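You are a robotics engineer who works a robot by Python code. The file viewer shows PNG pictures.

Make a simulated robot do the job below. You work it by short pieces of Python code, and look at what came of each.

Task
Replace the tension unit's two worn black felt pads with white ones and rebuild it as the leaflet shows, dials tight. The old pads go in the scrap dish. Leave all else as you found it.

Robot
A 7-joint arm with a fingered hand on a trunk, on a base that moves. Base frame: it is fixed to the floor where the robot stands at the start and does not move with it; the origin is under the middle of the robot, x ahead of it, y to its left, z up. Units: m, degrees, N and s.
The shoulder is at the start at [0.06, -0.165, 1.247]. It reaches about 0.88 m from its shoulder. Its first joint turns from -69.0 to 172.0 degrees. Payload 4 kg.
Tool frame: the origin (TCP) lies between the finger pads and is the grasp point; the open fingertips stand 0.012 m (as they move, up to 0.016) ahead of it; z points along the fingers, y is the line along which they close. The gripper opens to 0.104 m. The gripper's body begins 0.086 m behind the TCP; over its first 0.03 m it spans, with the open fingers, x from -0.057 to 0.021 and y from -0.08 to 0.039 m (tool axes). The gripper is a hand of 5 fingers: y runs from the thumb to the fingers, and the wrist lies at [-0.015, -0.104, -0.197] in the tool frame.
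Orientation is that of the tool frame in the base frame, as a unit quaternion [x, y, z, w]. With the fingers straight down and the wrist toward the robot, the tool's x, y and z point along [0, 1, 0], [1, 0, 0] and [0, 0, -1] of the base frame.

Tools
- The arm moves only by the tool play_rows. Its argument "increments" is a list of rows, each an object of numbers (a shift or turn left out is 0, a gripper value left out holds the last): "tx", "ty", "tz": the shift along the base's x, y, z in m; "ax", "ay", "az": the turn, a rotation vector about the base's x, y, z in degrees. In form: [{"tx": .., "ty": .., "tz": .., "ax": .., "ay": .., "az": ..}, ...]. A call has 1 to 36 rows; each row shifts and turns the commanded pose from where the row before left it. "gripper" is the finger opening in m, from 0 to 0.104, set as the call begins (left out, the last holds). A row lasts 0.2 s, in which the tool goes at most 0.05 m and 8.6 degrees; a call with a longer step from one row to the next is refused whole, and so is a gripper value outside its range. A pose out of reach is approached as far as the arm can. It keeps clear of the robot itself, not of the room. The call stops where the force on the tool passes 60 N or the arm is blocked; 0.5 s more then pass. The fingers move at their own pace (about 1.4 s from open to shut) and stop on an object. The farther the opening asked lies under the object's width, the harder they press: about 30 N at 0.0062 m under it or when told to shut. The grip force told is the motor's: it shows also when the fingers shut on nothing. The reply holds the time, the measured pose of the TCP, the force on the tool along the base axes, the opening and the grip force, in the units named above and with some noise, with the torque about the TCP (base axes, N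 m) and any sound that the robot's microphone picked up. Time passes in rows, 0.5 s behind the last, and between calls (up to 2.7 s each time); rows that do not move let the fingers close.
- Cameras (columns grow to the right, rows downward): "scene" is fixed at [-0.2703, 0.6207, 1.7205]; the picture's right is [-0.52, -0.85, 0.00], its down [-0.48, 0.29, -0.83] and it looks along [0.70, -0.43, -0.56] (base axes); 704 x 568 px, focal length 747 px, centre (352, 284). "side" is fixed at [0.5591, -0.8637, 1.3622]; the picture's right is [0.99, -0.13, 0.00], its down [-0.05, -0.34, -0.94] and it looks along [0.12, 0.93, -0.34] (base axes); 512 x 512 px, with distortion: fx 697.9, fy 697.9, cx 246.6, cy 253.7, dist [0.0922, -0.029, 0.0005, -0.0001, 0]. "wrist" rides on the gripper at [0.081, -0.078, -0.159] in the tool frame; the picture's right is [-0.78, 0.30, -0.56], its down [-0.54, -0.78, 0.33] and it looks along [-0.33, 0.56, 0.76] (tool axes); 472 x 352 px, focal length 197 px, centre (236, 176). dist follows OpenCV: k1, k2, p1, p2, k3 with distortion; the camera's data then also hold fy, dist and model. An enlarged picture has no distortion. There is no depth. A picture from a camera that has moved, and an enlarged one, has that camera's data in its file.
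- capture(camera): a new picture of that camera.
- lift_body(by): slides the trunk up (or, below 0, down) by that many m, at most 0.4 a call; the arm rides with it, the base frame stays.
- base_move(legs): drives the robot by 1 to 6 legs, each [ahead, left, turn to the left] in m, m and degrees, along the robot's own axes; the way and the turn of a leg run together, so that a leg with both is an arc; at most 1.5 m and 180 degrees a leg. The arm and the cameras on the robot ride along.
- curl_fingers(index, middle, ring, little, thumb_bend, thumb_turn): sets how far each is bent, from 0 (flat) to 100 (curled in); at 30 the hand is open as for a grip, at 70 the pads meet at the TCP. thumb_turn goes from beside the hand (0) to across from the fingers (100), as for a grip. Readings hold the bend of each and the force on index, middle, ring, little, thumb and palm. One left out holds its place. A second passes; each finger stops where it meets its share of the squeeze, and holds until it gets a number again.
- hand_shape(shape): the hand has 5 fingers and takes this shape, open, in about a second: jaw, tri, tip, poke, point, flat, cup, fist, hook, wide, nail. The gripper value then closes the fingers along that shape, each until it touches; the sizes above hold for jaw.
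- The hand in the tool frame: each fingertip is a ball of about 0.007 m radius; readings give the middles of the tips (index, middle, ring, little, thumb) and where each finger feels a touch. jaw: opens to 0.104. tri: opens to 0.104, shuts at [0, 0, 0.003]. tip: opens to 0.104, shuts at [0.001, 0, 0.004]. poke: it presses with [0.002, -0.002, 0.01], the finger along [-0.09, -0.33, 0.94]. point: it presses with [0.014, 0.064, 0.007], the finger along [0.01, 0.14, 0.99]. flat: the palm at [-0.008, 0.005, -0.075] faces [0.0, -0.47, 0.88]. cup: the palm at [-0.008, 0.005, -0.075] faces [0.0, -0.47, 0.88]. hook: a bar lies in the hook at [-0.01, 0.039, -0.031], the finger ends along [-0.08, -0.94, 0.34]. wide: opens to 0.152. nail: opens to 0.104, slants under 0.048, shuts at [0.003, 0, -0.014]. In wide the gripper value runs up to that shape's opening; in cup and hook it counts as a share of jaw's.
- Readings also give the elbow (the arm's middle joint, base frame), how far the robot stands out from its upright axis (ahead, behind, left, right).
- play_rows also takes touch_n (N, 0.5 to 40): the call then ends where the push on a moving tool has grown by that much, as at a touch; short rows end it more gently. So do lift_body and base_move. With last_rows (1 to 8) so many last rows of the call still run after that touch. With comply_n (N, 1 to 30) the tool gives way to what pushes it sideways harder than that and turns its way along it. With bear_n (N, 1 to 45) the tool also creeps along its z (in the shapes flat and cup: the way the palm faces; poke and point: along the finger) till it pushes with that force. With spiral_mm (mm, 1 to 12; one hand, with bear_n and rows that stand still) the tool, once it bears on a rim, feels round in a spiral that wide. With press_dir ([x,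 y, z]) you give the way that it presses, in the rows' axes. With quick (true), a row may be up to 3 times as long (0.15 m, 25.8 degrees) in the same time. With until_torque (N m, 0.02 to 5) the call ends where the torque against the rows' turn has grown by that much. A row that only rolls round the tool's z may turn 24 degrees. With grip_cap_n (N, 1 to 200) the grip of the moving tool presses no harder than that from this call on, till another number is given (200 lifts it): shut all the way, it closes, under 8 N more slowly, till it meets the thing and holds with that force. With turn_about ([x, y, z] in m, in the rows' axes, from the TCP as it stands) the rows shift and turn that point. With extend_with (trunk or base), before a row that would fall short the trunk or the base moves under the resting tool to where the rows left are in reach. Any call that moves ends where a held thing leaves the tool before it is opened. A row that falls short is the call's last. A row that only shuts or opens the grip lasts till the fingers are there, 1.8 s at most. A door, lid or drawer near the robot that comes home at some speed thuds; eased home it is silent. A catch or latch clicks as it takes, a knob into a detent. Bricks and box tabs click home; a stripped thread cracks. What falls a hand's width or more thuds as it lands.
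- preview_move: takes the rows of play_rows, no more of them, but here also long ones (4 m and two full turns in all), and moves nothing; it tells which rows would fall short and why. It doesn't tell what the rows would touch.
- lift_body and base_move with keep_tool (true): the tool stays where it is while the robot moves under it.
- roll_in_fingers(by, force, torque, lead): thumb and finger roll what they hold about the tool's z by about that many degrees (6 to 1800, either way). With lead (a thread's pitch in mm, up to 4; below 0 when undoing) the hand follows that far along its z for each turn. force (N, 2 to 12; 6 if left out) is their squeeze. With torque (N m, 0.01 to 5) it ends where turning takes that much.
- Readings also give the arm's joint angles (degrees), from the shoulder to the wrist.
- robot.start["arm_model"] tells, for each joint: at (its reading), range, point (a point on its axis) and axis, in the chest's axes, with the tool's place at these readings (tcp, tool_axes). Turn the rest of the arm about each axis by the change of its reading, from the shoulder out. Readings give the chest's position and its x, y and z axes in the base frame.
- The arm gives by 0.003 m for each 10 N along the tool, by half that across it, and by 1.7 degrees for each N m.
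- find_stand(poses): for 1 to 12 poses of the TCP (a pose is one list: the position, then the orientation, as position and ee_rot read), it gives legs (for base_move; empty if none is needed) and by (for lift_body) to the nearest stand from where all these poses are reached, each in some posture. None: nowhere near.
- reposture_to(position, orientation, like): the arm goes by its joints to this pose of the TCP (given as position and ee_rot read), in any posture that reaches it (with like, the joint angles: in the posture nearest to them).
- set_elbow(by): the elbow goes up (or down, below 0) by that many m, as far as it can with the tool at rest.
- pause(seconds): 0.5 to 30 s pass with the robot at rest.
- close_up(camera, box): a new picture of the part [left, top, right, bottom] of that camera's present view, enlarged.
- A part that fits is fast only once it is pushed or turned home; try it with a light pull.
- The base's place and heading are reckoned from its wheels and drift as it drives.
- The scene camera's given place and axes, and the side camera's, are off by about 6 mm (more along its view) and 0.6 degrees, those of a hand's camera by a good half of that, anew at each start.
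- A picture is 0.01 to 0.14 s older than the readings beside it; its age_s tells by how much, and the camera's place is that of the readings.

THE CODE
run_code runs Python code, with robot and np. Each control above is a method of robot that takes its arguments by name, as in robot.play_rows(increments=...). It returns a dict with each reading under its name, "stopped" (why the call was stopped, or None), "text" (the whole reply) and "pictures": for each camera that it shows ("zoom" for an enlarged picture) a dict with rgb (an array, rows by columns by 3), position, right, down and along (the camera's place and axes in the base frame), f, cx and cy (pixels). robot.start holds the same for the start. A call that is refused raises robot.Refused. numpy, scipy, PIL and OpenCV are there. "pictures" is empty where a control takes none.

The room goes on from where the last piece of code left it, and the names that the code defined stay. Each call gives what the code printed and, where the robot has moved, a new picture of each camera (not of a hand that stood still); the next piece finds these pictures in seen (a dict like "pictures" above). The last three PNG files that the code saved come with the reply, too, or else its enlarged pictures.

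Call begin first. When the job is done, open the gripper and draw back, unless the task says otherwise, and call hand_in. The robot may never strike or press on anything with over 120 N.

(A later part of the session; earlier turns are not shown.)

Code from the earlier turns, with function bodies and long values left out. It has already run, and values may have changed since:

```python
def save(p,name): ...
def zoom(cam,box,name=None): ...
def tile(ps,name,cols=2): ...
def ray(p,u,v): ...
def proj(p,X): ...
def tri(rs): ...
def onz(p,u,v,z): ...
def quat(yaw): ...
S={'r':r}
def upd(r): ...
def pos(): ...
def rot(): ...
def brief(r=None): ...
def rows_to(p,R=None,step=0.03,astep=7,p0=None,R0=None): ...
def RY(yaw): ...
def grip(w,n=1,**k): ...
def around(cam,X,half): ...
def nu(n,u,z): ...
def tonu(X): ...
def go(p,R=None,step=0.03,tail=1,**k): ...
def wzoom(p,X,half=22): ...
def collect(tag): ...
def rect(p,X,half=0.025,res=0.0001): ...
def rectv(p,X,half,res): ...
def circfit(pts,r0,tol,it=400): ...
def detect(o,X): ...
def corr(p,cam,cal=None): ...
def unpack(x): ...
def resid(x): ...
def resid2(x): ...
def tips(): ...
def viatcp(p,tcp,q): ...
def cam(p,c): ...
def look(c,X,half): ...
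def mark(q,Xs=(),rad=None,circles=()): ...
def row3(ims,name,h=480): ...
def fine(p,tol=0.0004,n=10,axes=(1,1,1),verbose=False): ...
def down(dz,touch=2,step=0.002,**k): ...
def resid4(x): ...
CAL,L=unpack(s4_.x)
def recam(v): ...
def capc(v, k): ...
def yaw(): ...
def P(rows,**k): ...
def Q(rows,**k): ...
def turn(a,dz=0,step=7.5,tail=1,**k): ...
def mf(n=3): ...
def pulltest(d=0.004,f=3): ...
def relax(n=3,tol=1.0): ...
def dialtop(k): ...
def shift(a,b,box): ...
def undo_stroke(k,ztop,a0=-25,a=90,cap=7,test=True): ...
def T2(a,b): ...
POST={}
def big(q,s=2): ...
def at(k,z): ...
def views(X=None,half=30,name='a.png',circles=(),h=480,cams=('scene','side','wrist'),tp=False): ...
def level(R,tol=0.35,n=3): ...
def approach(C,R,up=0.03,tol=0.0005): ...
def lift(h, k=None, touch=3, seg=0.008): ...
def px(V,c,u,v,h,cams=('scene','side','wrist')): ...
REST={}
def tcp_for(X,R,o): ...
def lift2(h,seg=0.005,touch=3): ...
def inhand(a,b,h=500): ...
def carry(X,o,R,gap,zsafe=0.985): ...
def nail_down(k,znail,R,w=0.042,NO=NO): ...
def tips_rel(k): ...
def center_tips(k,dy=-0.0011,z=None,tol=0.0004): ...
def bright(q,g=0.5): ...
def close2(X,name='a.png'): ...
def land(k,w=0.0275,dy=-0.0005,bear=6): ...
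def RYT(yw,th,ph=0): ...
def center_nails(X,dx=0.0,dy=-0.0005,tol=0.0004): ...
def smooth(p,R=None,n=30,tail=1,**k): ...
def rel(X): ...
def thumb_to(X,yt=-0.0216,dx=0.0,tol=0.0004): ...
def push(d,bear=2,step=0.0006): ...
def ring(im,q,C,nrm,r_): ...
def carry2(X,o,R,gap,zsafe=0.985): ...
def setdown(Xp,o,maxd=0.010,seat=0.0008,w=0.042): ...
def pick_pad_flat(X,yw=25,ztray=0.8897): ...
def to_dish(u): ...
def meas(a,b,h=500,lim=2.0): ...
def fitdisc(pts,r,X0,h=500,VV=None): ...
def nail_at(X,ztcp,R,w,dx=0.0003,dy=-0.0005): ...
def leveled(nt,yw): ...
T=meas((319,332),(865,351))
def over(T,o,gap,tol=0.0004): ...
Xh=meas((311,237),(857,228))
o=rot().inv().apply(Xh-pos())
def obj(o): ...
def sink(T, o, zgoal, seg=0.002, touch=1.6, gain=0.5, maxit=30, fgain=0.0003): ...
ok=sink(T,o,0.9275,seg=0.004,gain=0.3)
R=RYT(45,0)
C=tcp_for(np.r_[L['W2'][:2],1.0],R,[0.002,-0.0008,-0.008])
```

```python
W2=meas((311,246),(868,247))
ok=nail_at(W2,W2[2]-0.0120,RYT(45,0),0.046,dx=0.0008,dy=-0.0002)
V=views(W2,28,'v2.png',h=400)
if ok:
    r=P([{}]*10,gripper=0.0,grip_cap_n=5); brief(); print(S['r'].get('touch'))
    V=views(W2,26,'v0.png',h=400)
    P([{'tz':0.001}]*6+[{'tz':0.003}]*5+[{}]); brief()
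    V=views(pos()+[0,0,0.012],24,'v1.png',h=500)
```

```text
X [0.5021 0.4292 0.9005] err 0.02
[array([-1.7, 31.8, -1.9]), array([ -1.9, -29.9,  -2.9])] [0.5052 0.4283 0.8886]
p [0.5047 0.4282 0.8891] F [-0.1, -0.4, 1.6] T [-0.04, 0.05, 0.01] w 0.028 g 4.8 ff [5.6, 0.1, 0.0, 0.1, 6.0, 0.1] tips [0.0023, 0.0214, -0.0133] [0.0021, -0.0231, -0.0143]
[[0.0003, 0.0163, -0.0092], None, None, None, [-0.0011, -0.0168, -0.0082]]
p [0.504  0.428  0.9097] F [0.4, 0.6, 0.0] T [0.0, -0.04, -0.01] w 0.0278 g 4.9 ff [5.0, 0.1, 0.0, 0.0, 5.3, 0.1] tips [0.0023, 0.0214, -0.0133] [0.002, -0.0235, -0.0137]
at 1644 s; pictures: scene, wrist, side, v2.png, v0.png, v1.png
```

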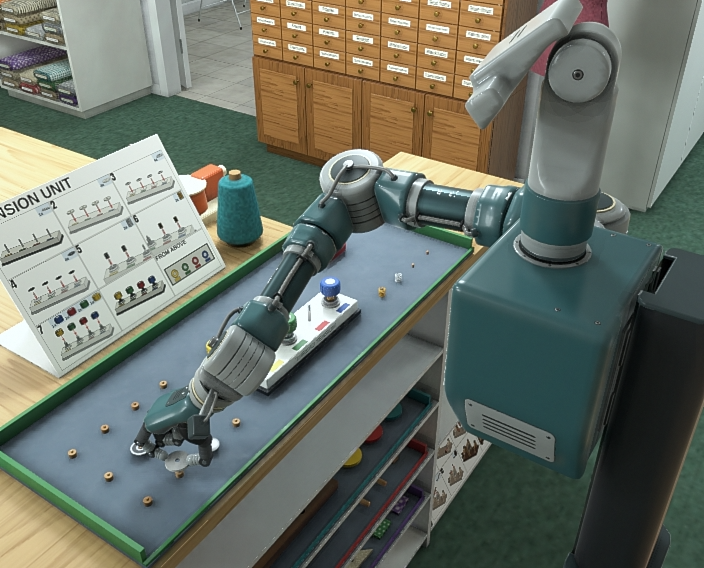

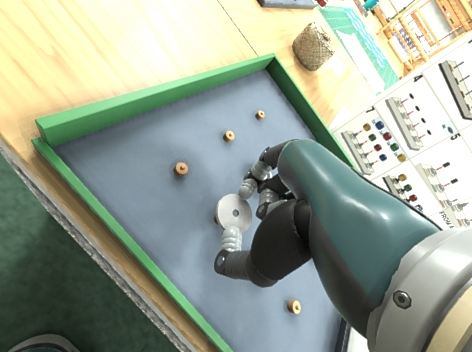

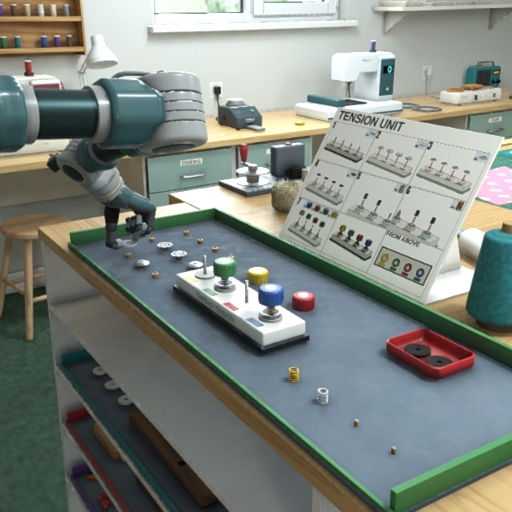

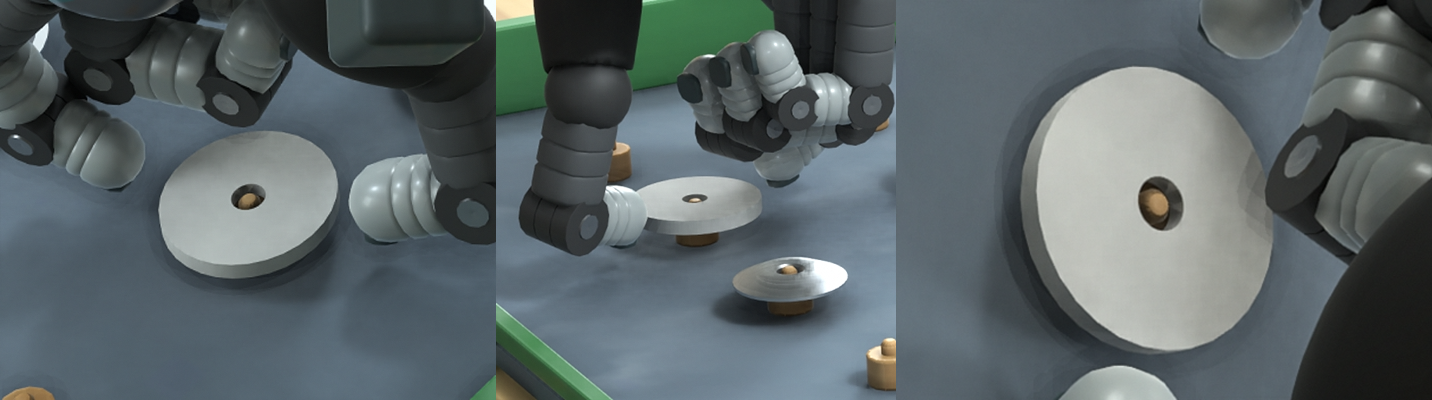

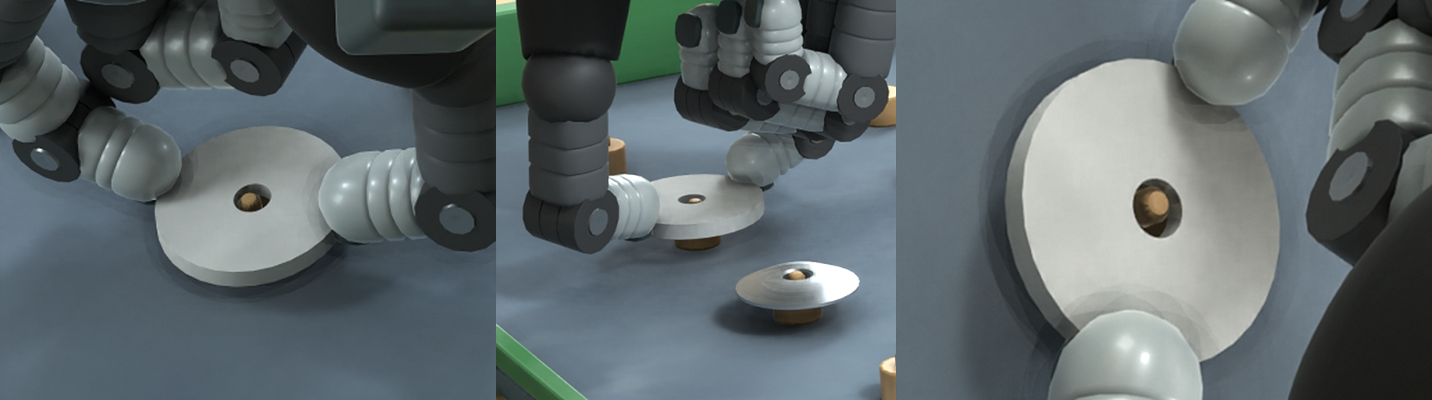

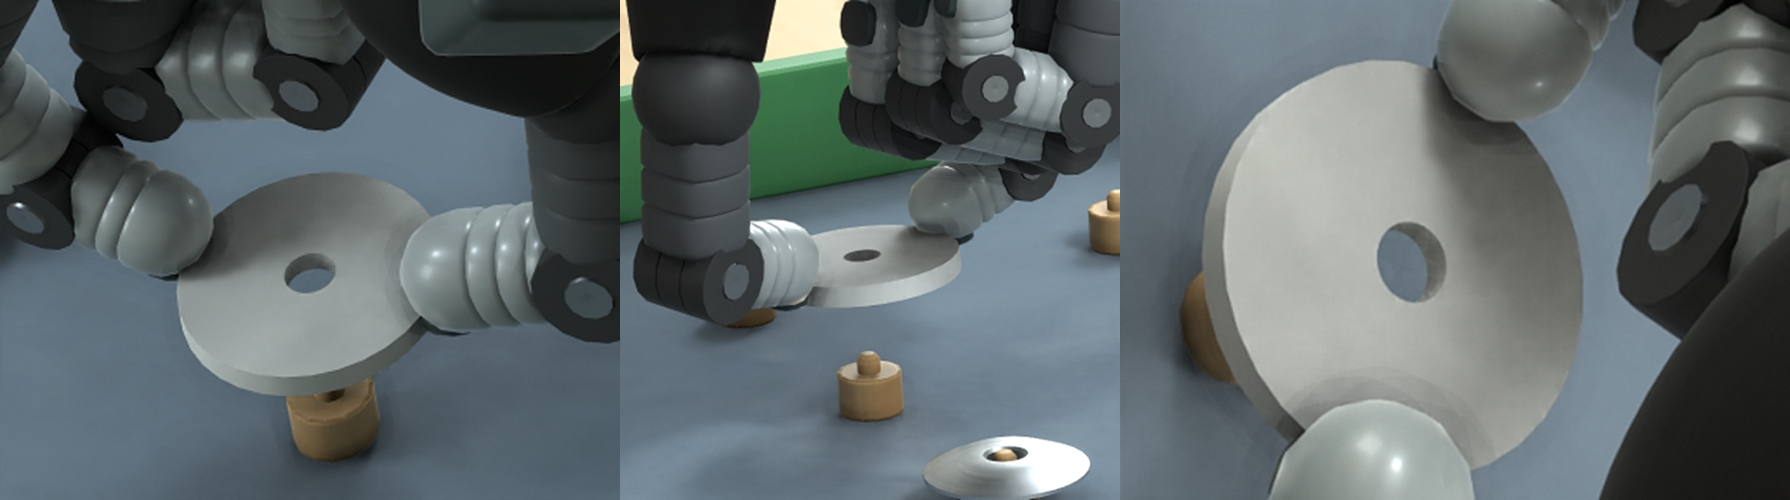

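```python
c,n=fitdisc({'scene':[(179,290),(195,335),(240,368),(290,377),(350,368),(400,338),(235,197),(290,176),(350,174),(410,195)],
 'wrist':[(1224,240),(1245,140),(1290,85),(1380,60),(1250,350),(1290,410),(1582,290),(1560,395),(1510,452),(1560,185)],
 'side':[(820,236),(860,226),(900,225),(960,250),(945,267),(900,283),(850,288),(820,289)]},0.018,pos()+[0,0,0.011])
o=inhand((310,273),(862,255))
nt=rot().inv().apply(n); R=leveled(nt,45)
smooth(np.r_[pos()[:2],0.995],n=14,tail=0)
C=tcp_for(POST['R']+[0,0,0.045],R,o)
smooth(C,R,n=32); level(R); brief(); print(S['r']['elbow'])
smooth(C-[0,0,0.015],R,n=6)
V=views(POST['R']+[0,0,0.015],24,'v1.png',h=500)
```

```text
centre [0.5024 0.4285 0.9193] tool [ 1.54 -0.71 -9.54] n [-0.061  0.005  0.998] tilt 3.5 n tool [ 0.054 -0.038 -0.998] rms 0.21 wshift [-1.24  0.39]
in hand [ 1.97 -0.69 -9.85] err 0.02
p [0.6865 0.1036 0.9945] F [1.2, 1.1, -0.3] T [0.02, -0.02, 0.01] w 0.0278 g 4.7 ff [5.7, 0.0, 0.1, 0.0, 5.7, 0.1] tips [0.0023, 0.021, -0.0146] [0.0024, -0.0229, -0.015]
[0.5403, -0.277, 1.2754]
at 1657 s; pictures: scene, wrist, side, v1.png
```

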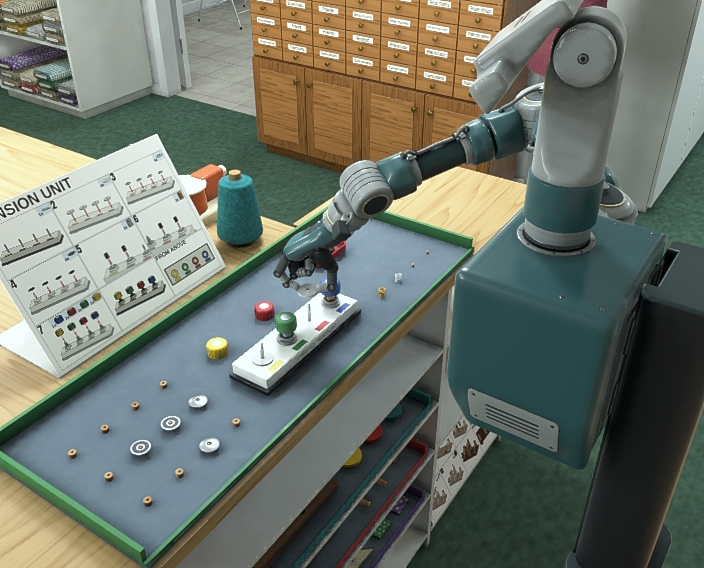

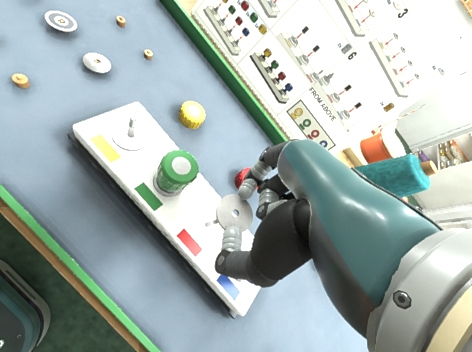

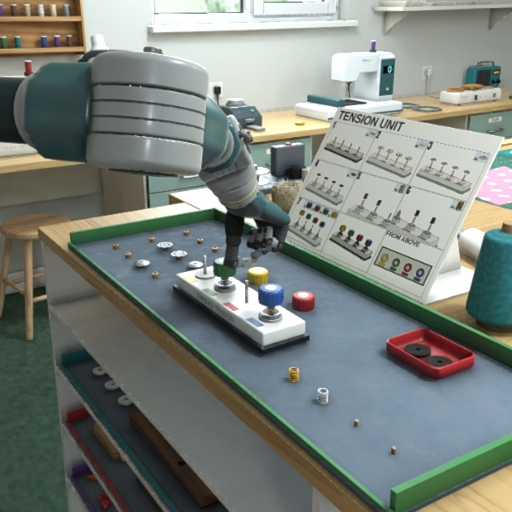

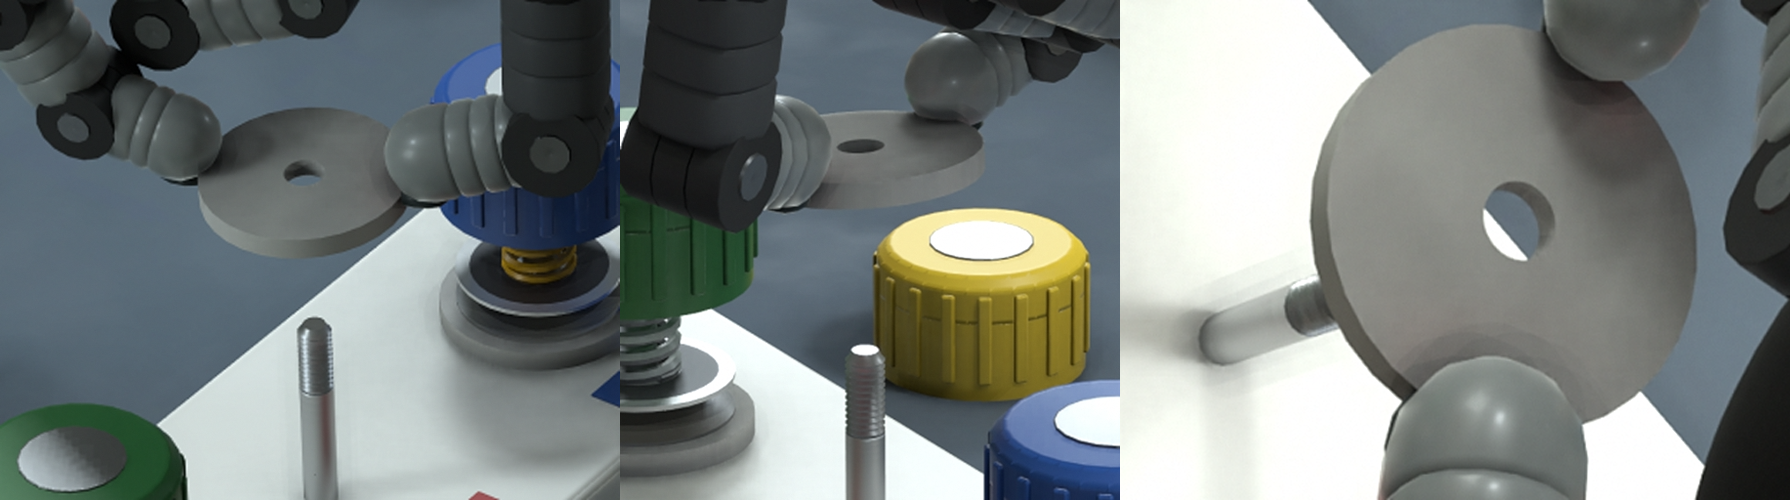

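```python
T=meas((315,323),(865,350)); print((T-POST['R'])*1000); POST['R']=T
o=inhand((302,173),(860,146))
over(T,o,0.006)
V=views(T+[0,0,0.003],18,'v1.png',h=500)
```

```text
X [0.6865 0.1036 0.9592] err 0.16
[-0.1248 -0.1868  0.0963]
in hand [  2.24   0.04 -10.93] err 0.32
fine 7 [ 0.64 -0.4  -1.31]
at 1665 s; pictures: scene, wrist, side, v1.png
```

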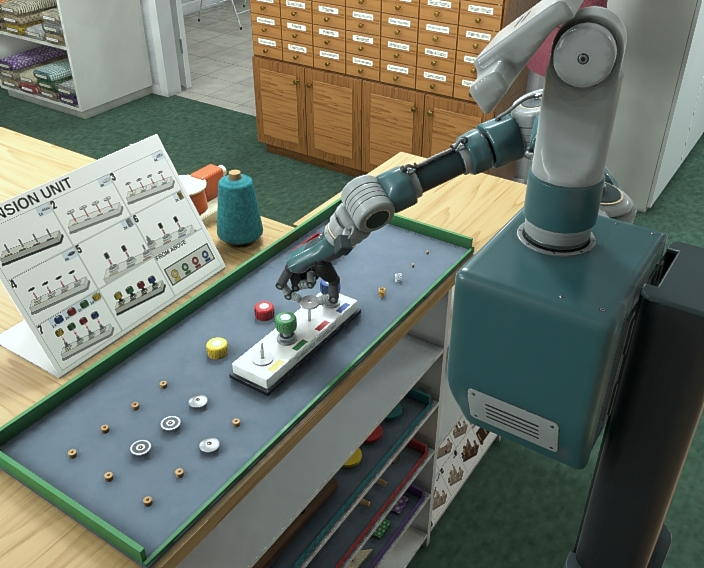

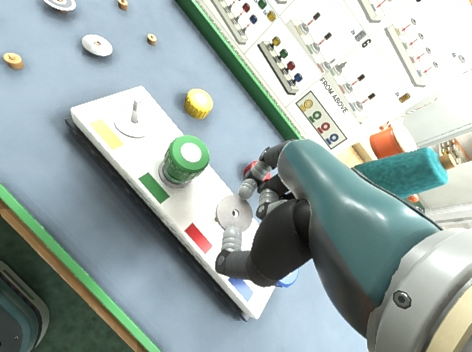

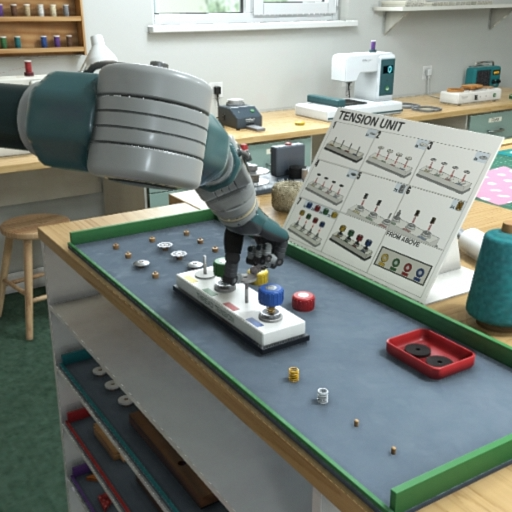

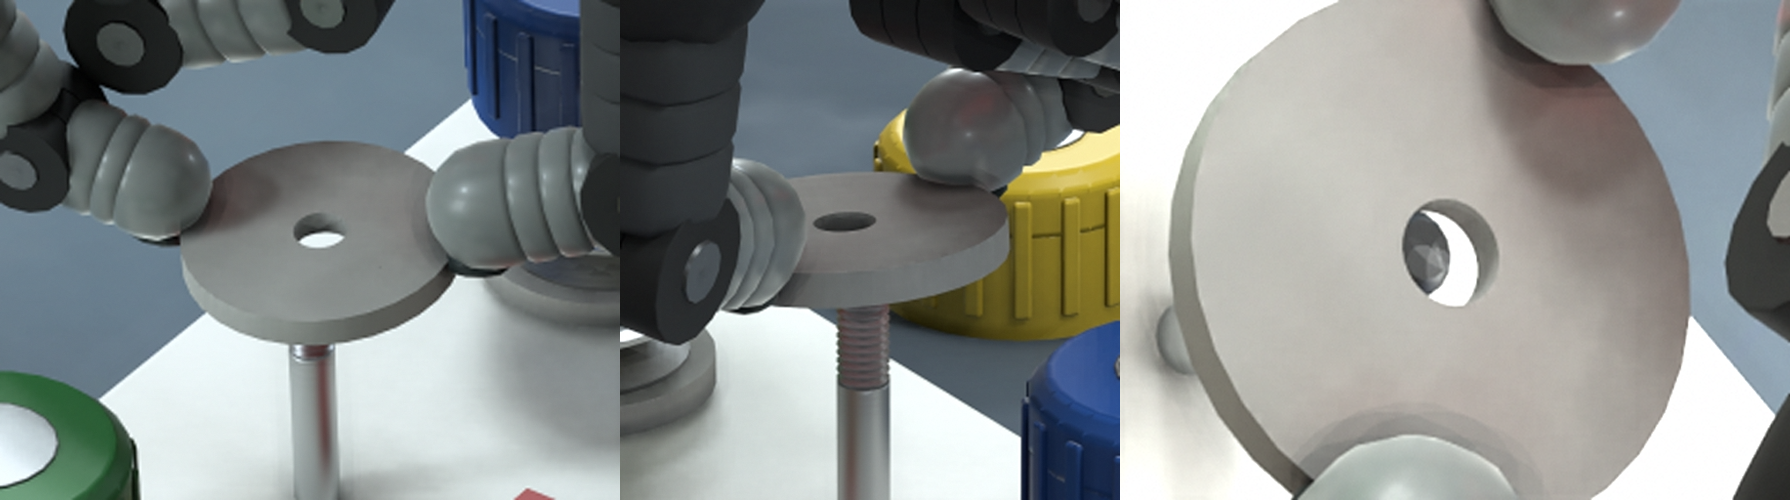

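```python
Xh=meas((319,231),(845,221)); print((Xh-T)*1000)
o=rot().inv().apply(Xh-pos()); print(o*1000)
fine(tcp_for(T+[0,0,0.0055],rot(),o),tol=0.0004,n=8,verbose=True,axes=(1,1,0))
V=views(T+[0,0,0.003],18,'v0.png',h=400)
ok=sink(T,o,T[2]-0.004); print(ok); brief()
V=views(T,20,'v1.png',h=500)
```

```text
X [0.6844 0.1032 0.9655] err 0.01
[-2.1292 -0.3764  6.3083]
[ 2.6856 -1.5186 -9.8433]
fine 7 [ 0.73 -0.02 -0.71]
[-0.  -0.9  3.8] [ 0.1  0.2 -0.3]  | [ 1.1 -0.3  1.2] [-0.  -0.1 -0.2]  | [-0.  -1.  -1.4] [ 0.5 -0.1 -0.1]  | [-0.3 -1.1 -2.2] [ 1.  -1.3  0.7]  | [-0.4  1.5 -4.5] [ 1.4 -1.9  0.7]  | True
p [0.6885 0.1036 0.9443] F [0.4, -0.9, 0.0] T [0.01, -0.03, 0.0] w 0.027 g 5.1 ff [6.3, 0.0, 0.0, 0.0, 6.0, 0.0] tips [0.0029, 0.0193, -0.0138] [0.0021, -0.023, -0.0144]
at 1679 s; pictures: scene, wrist, side, v0.png, v1.png
```

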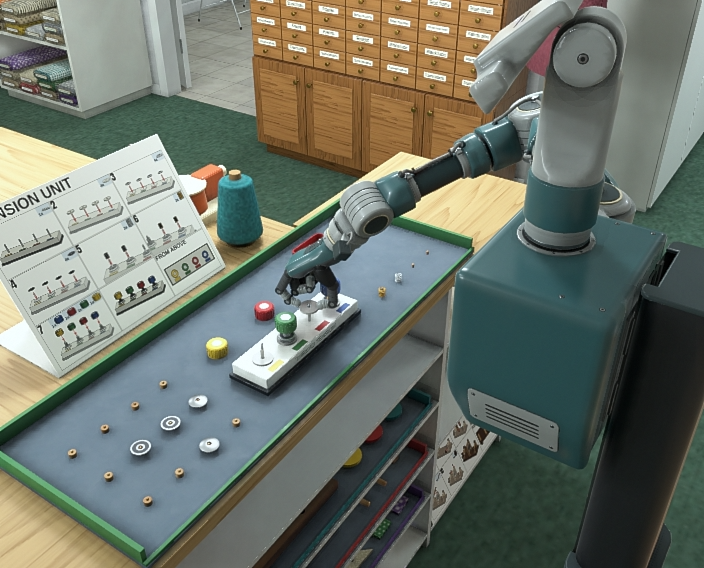

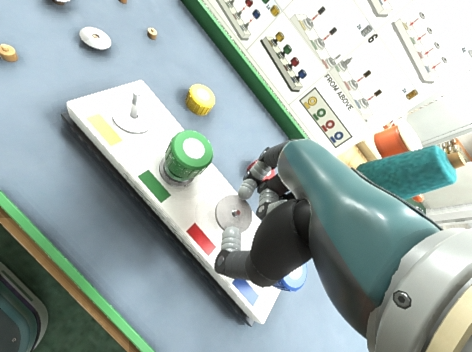

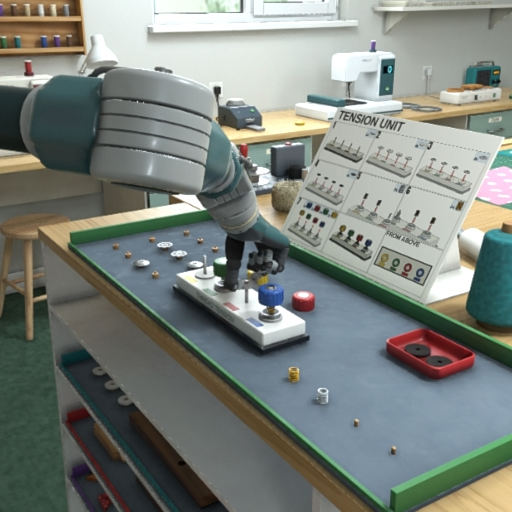

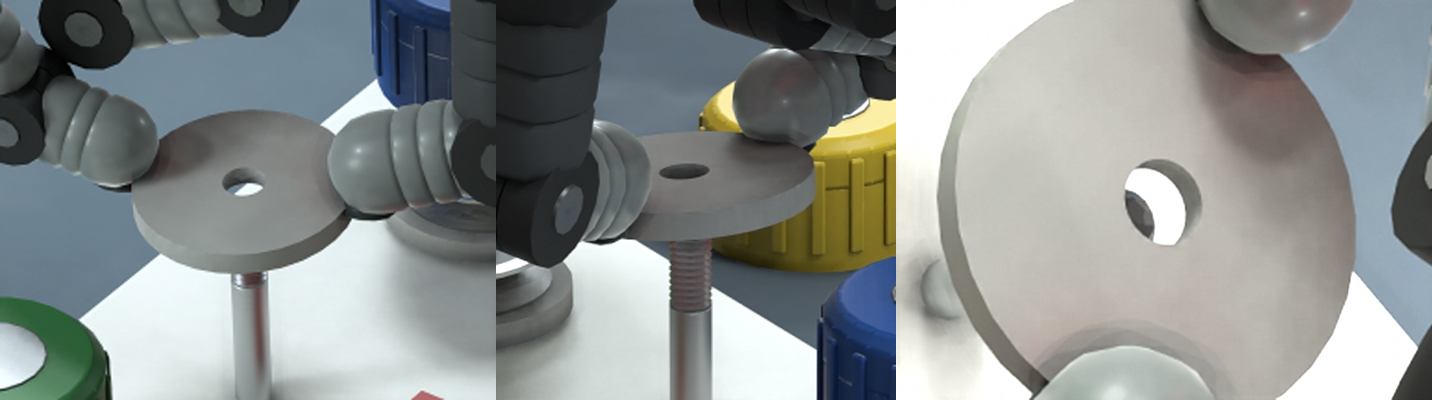

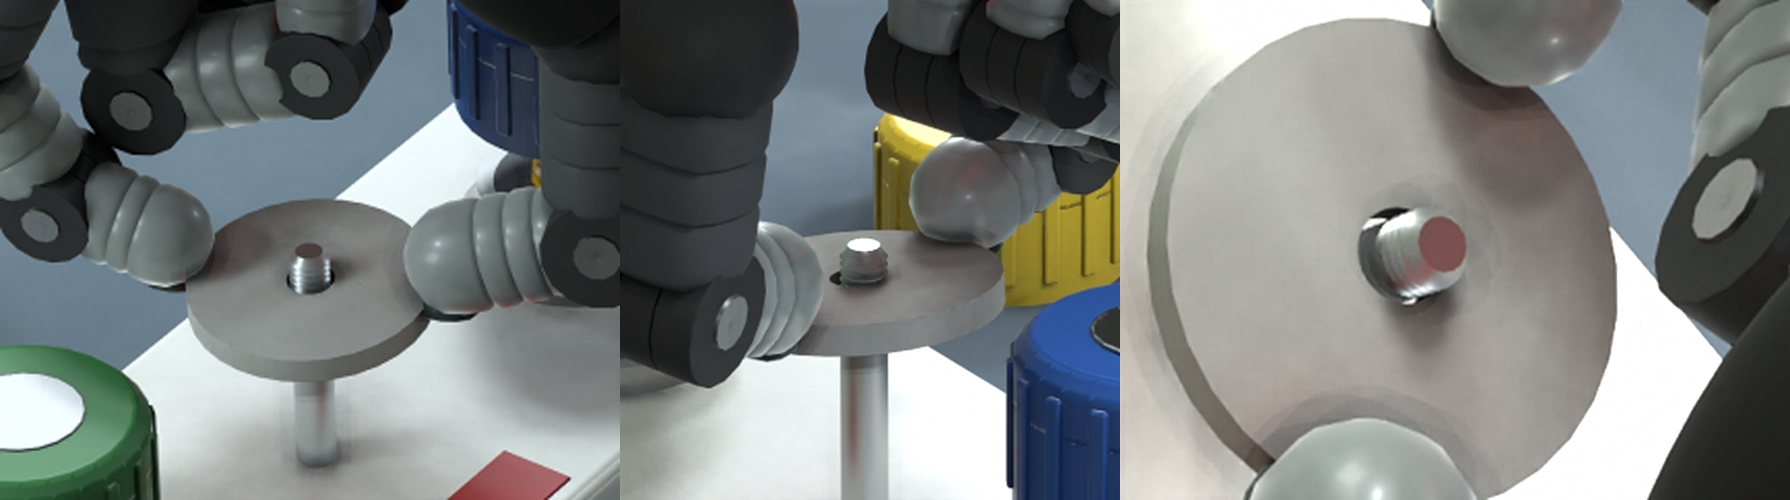

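```python
ok=sink(T,o,0.9285,seg=0.004,gain=0.0,fgain=0.0004); print(ok); brief(); print(S['r'].get('touch'), obj(o))
V=views(at('R',0.935),28,'v1.png',h=500)
```

```text
[-0.2 -0.4 -8.5] [ 0.2 -0.   0.1]  | [  1.3   0.1 -12.1] [-0.2  0.1  0.2]  | [  0.4   0.2 -15.9] [ 0.3  0.4 -0.3]  | [  0.2   0.3 -19.7] [ 0.2 -0.  -0.3]  | [  0.   -0.3 -25.9] [-0.1 -1.2  0.1]  | [  0.9   0.2 -29.2] [-0.6  0.1 -0.1]  | [  0.2  -0.5 -29.7] [ 0.3 -0.1  0.1]  | [  0.9  -0.1 -30.6] [-0.1  0.  -0.1]  | True
p [0.6897 0.1023 0.9186] F [0.8, 0.0, 0.1] T [-0.03, 0.01, -0.05] w 0.0269 g 5.3 ff [5.9, 0.0, 0.0, 0.0, 5.9, 0.0] tips [0.0029, 0.0193, -0.0138] [0.0021, -0.023, -0.0144]
[[-0.0011, 0.0156, -0.0085], None, None, None, [-0.0009, -0.0178, -0.0072]] [0.6873 0.103  0.9286]
at 1695 s; pictures: scene, wrist, side, v1.png
```

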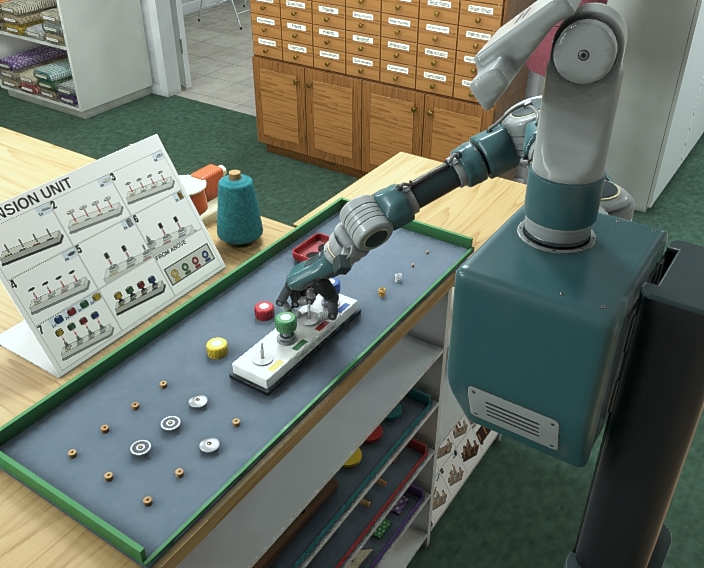

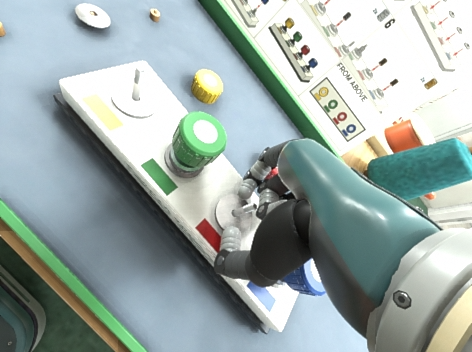

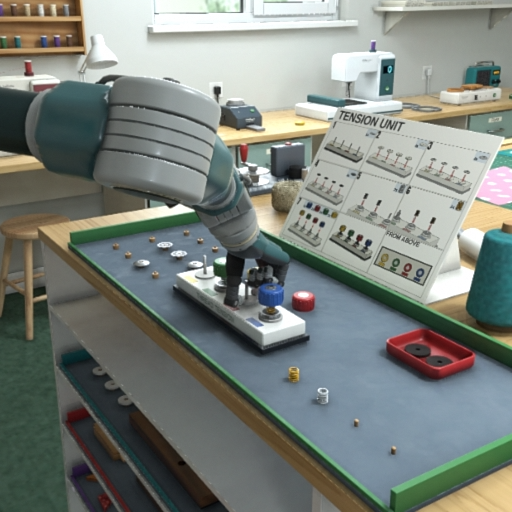

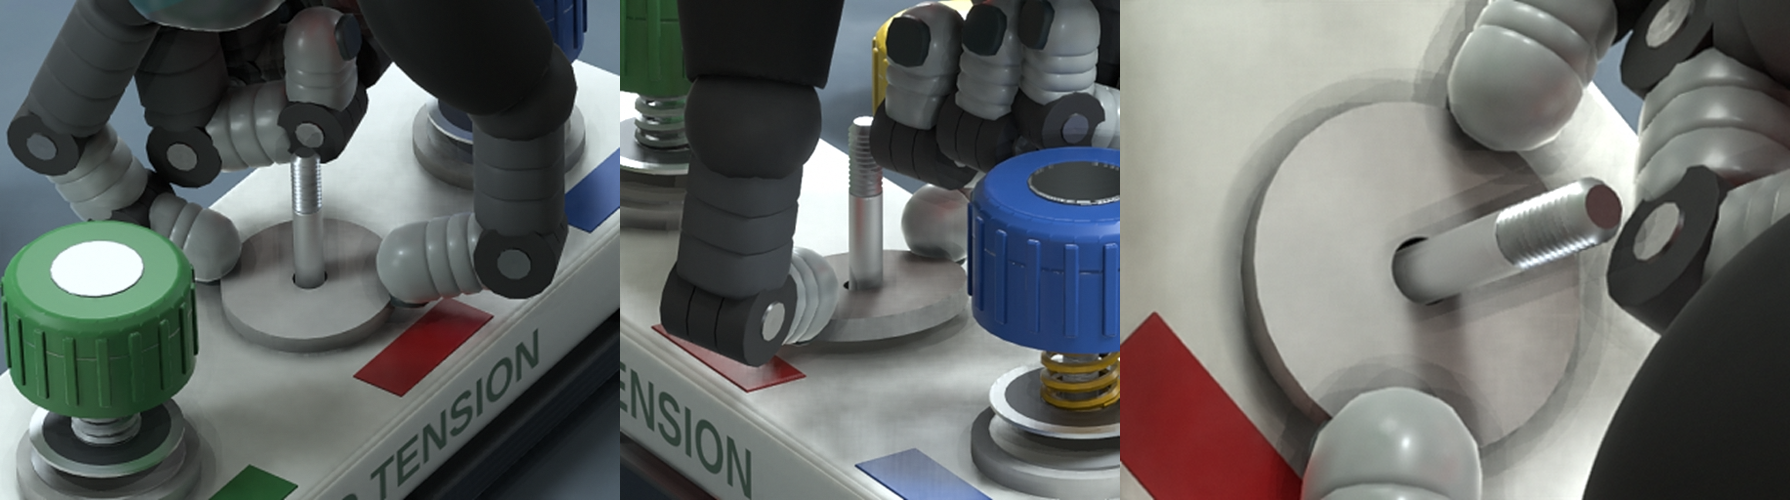

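```python
grip(0.040,3); brief()
r=P([{'tz':0.003}]*14,touch_n=2.5); brief()
smooth(np.r_[pos()[:2],0.995],n=6,tail=0)
R=RYT(45,0); C=tcp_for(np.r_[REST[4][:2],1.0],R,[0.002,-0.0008,-0.008])
smooth(np.r_[C[:2],0.995],R,n=22)
Vy=views(at('R',0.935),24,'v2.png',h=450,cams=('scene','side'))
from PIL import Image
z=robot.close_up(camera='side',box=[280,105,505,305])['pictures']['zoom']; im=Image.fromarray(np.asarray(z['rgb']).astype('uint8')); print(im.size)
z1=robot.close_up(camera='side',box=[315,130,425,210])['pictures']['zoom']; z2=robot.close_up(camera='side',box=[390,140,500,220])['pictures']['zoom'];z3=robot.close_up(camera='side',box=[290,165,400,245])['pictures']['zoom'];z4=robot.close_up(camera='side',box=[345,185,455,265])['pictures']['zoom']
ims=[Image.fromarray(np.asarray(q['rgb']).astype('uint8')).resize((770,560)) for q in (z1,z2,z3,z4)]
big=Image.new('RGB',(1540,1120))
for i,q in enumerate(ims): big.paste(q,((i%2)*770,(i//2)*560))
big.save('v0.png')
V=views(REST[4],22,'v1.png',h=500)
```

```text
p [0.6897 0.1022 0.9186] F [0.4, 0.8, -0.3] T [0.02, -0.01, -0.01] w 0.0402 g 0.1 ff [0.0, 0.1, 0.0, 0.1, 0.0, 0.0] tips [0.0016, 0.0265, -0.0131] [0.0018, -0.0284, -0.0147]
p [0.6889 0.1028 0.9594] F [0.0, -0.5, -0.3] T [-0.03, 0.01, 0.01] w 0.0402 g 0.2 ff [0.1, 0.0, 0.1, 0.0, 0.0, 0.0] tips [0.0016, 0.0265, -0.0131] [0.0018, -0.0284, -0.0147]
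(512, 512)
at 1706 s; pictures: scene, wrist, side, v2.png, v0.png, v1.png
```

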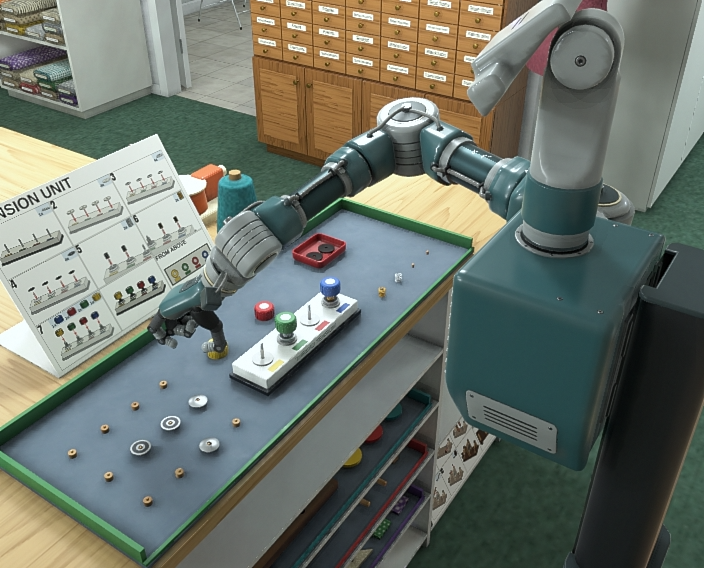

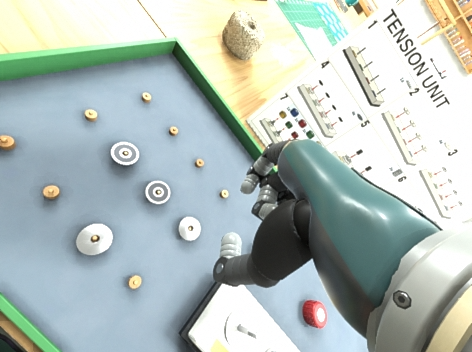

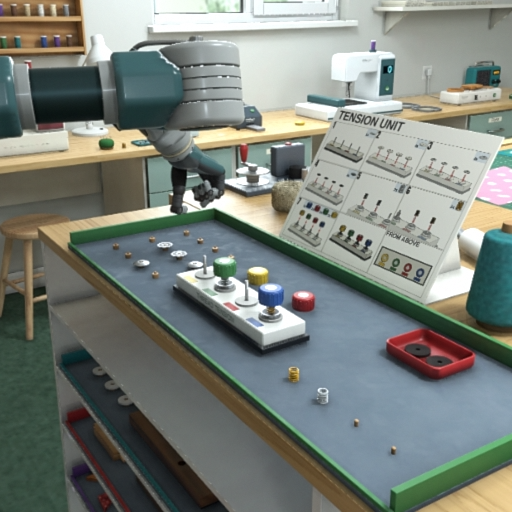

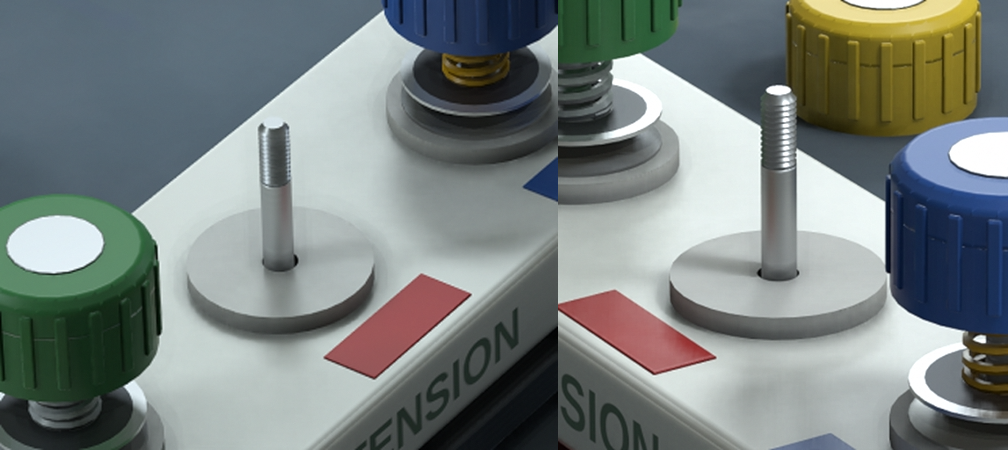

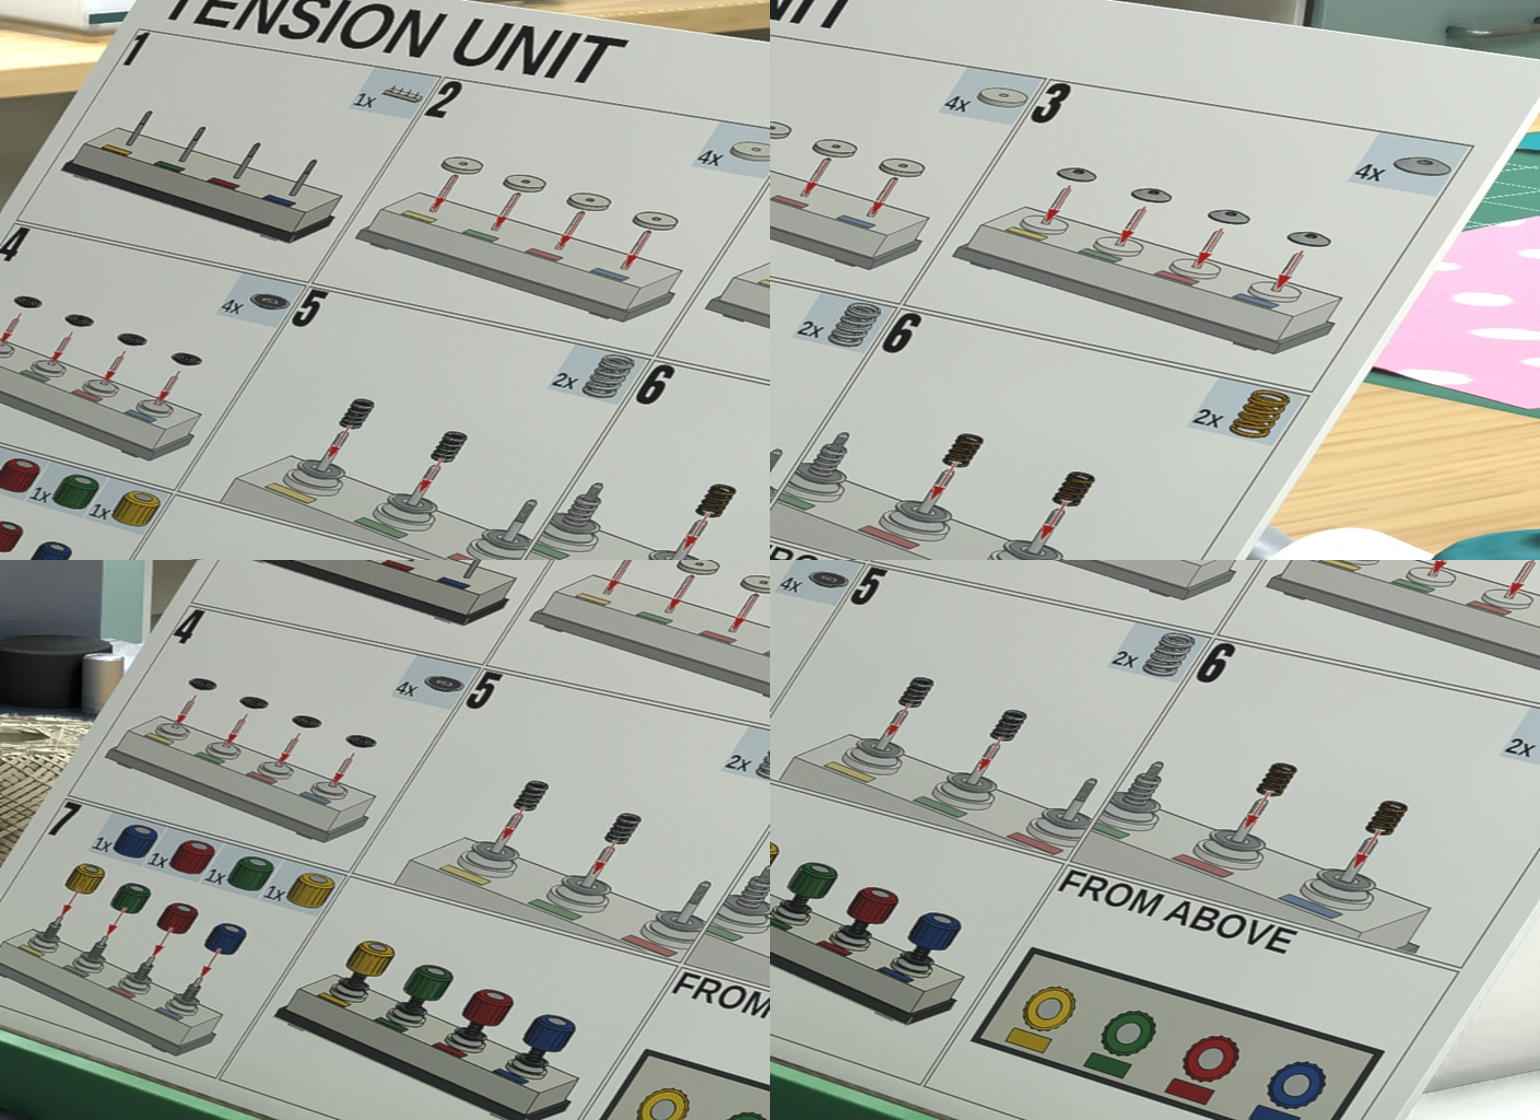

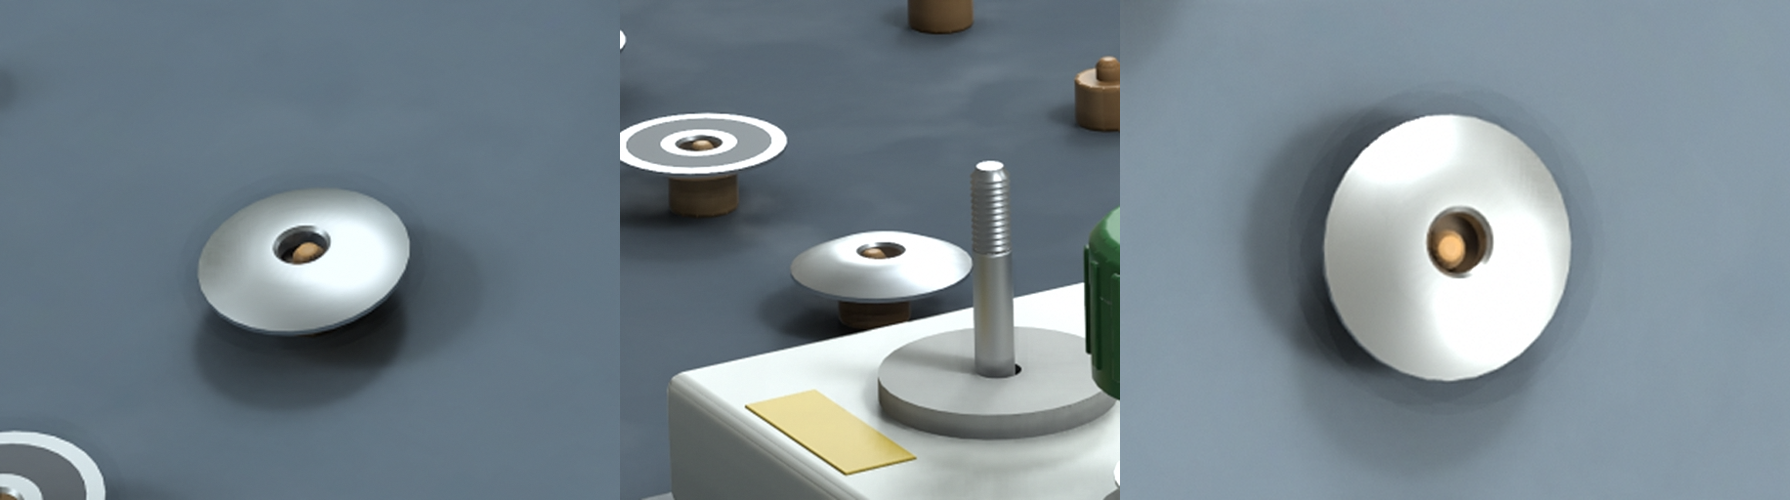

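```python
Xd=meas((302,244),(881,250))
def pick_rest(Xd,dz,w=0.040,cap=4,dx=0.0012):
    ok=nail_at(Xd,Xd[2]-dz,RYT(45,0),w,dx=dx,dy=-0.0002)
    global V
    V=views(Xd,24,'v2.png',h=350)
    if ok:
        r=P([{}]*10,gripper=0.0,grip_cap_n=cap); brief(); print(S['r'].get('touch'))
        V=views(Xd,24,'v0.png',h=400)
    return ok
pick_rest(Xd,0.0140)
```

```text
X [0.626  0.3476 0.9006] err 0.7
[array([-2.2, 27.6,  0.9]), array([ -2. , -27.3,  -0.7])] [0.6295 0.3457 0.8866]
p [0.6298 0.3453 0.8868] F [0.2, 0.1, 1.9] T [0.0, 0.0, 0.01] w 0.0219 g 4.1 ff [5.2, 0.0, 0.1, 0.0, 5.8, 0.1] tips [0.0033, 0.0172, -0.0144] [0.0023, -0.0208, -0.0147]
[[0.0019, 0.0118, -0.0093], None, None, None, [0.0033, -0.0168, -0.0089]]
at 1723 s; pictures: scene, wrist, side, v2.png, v0.png
```

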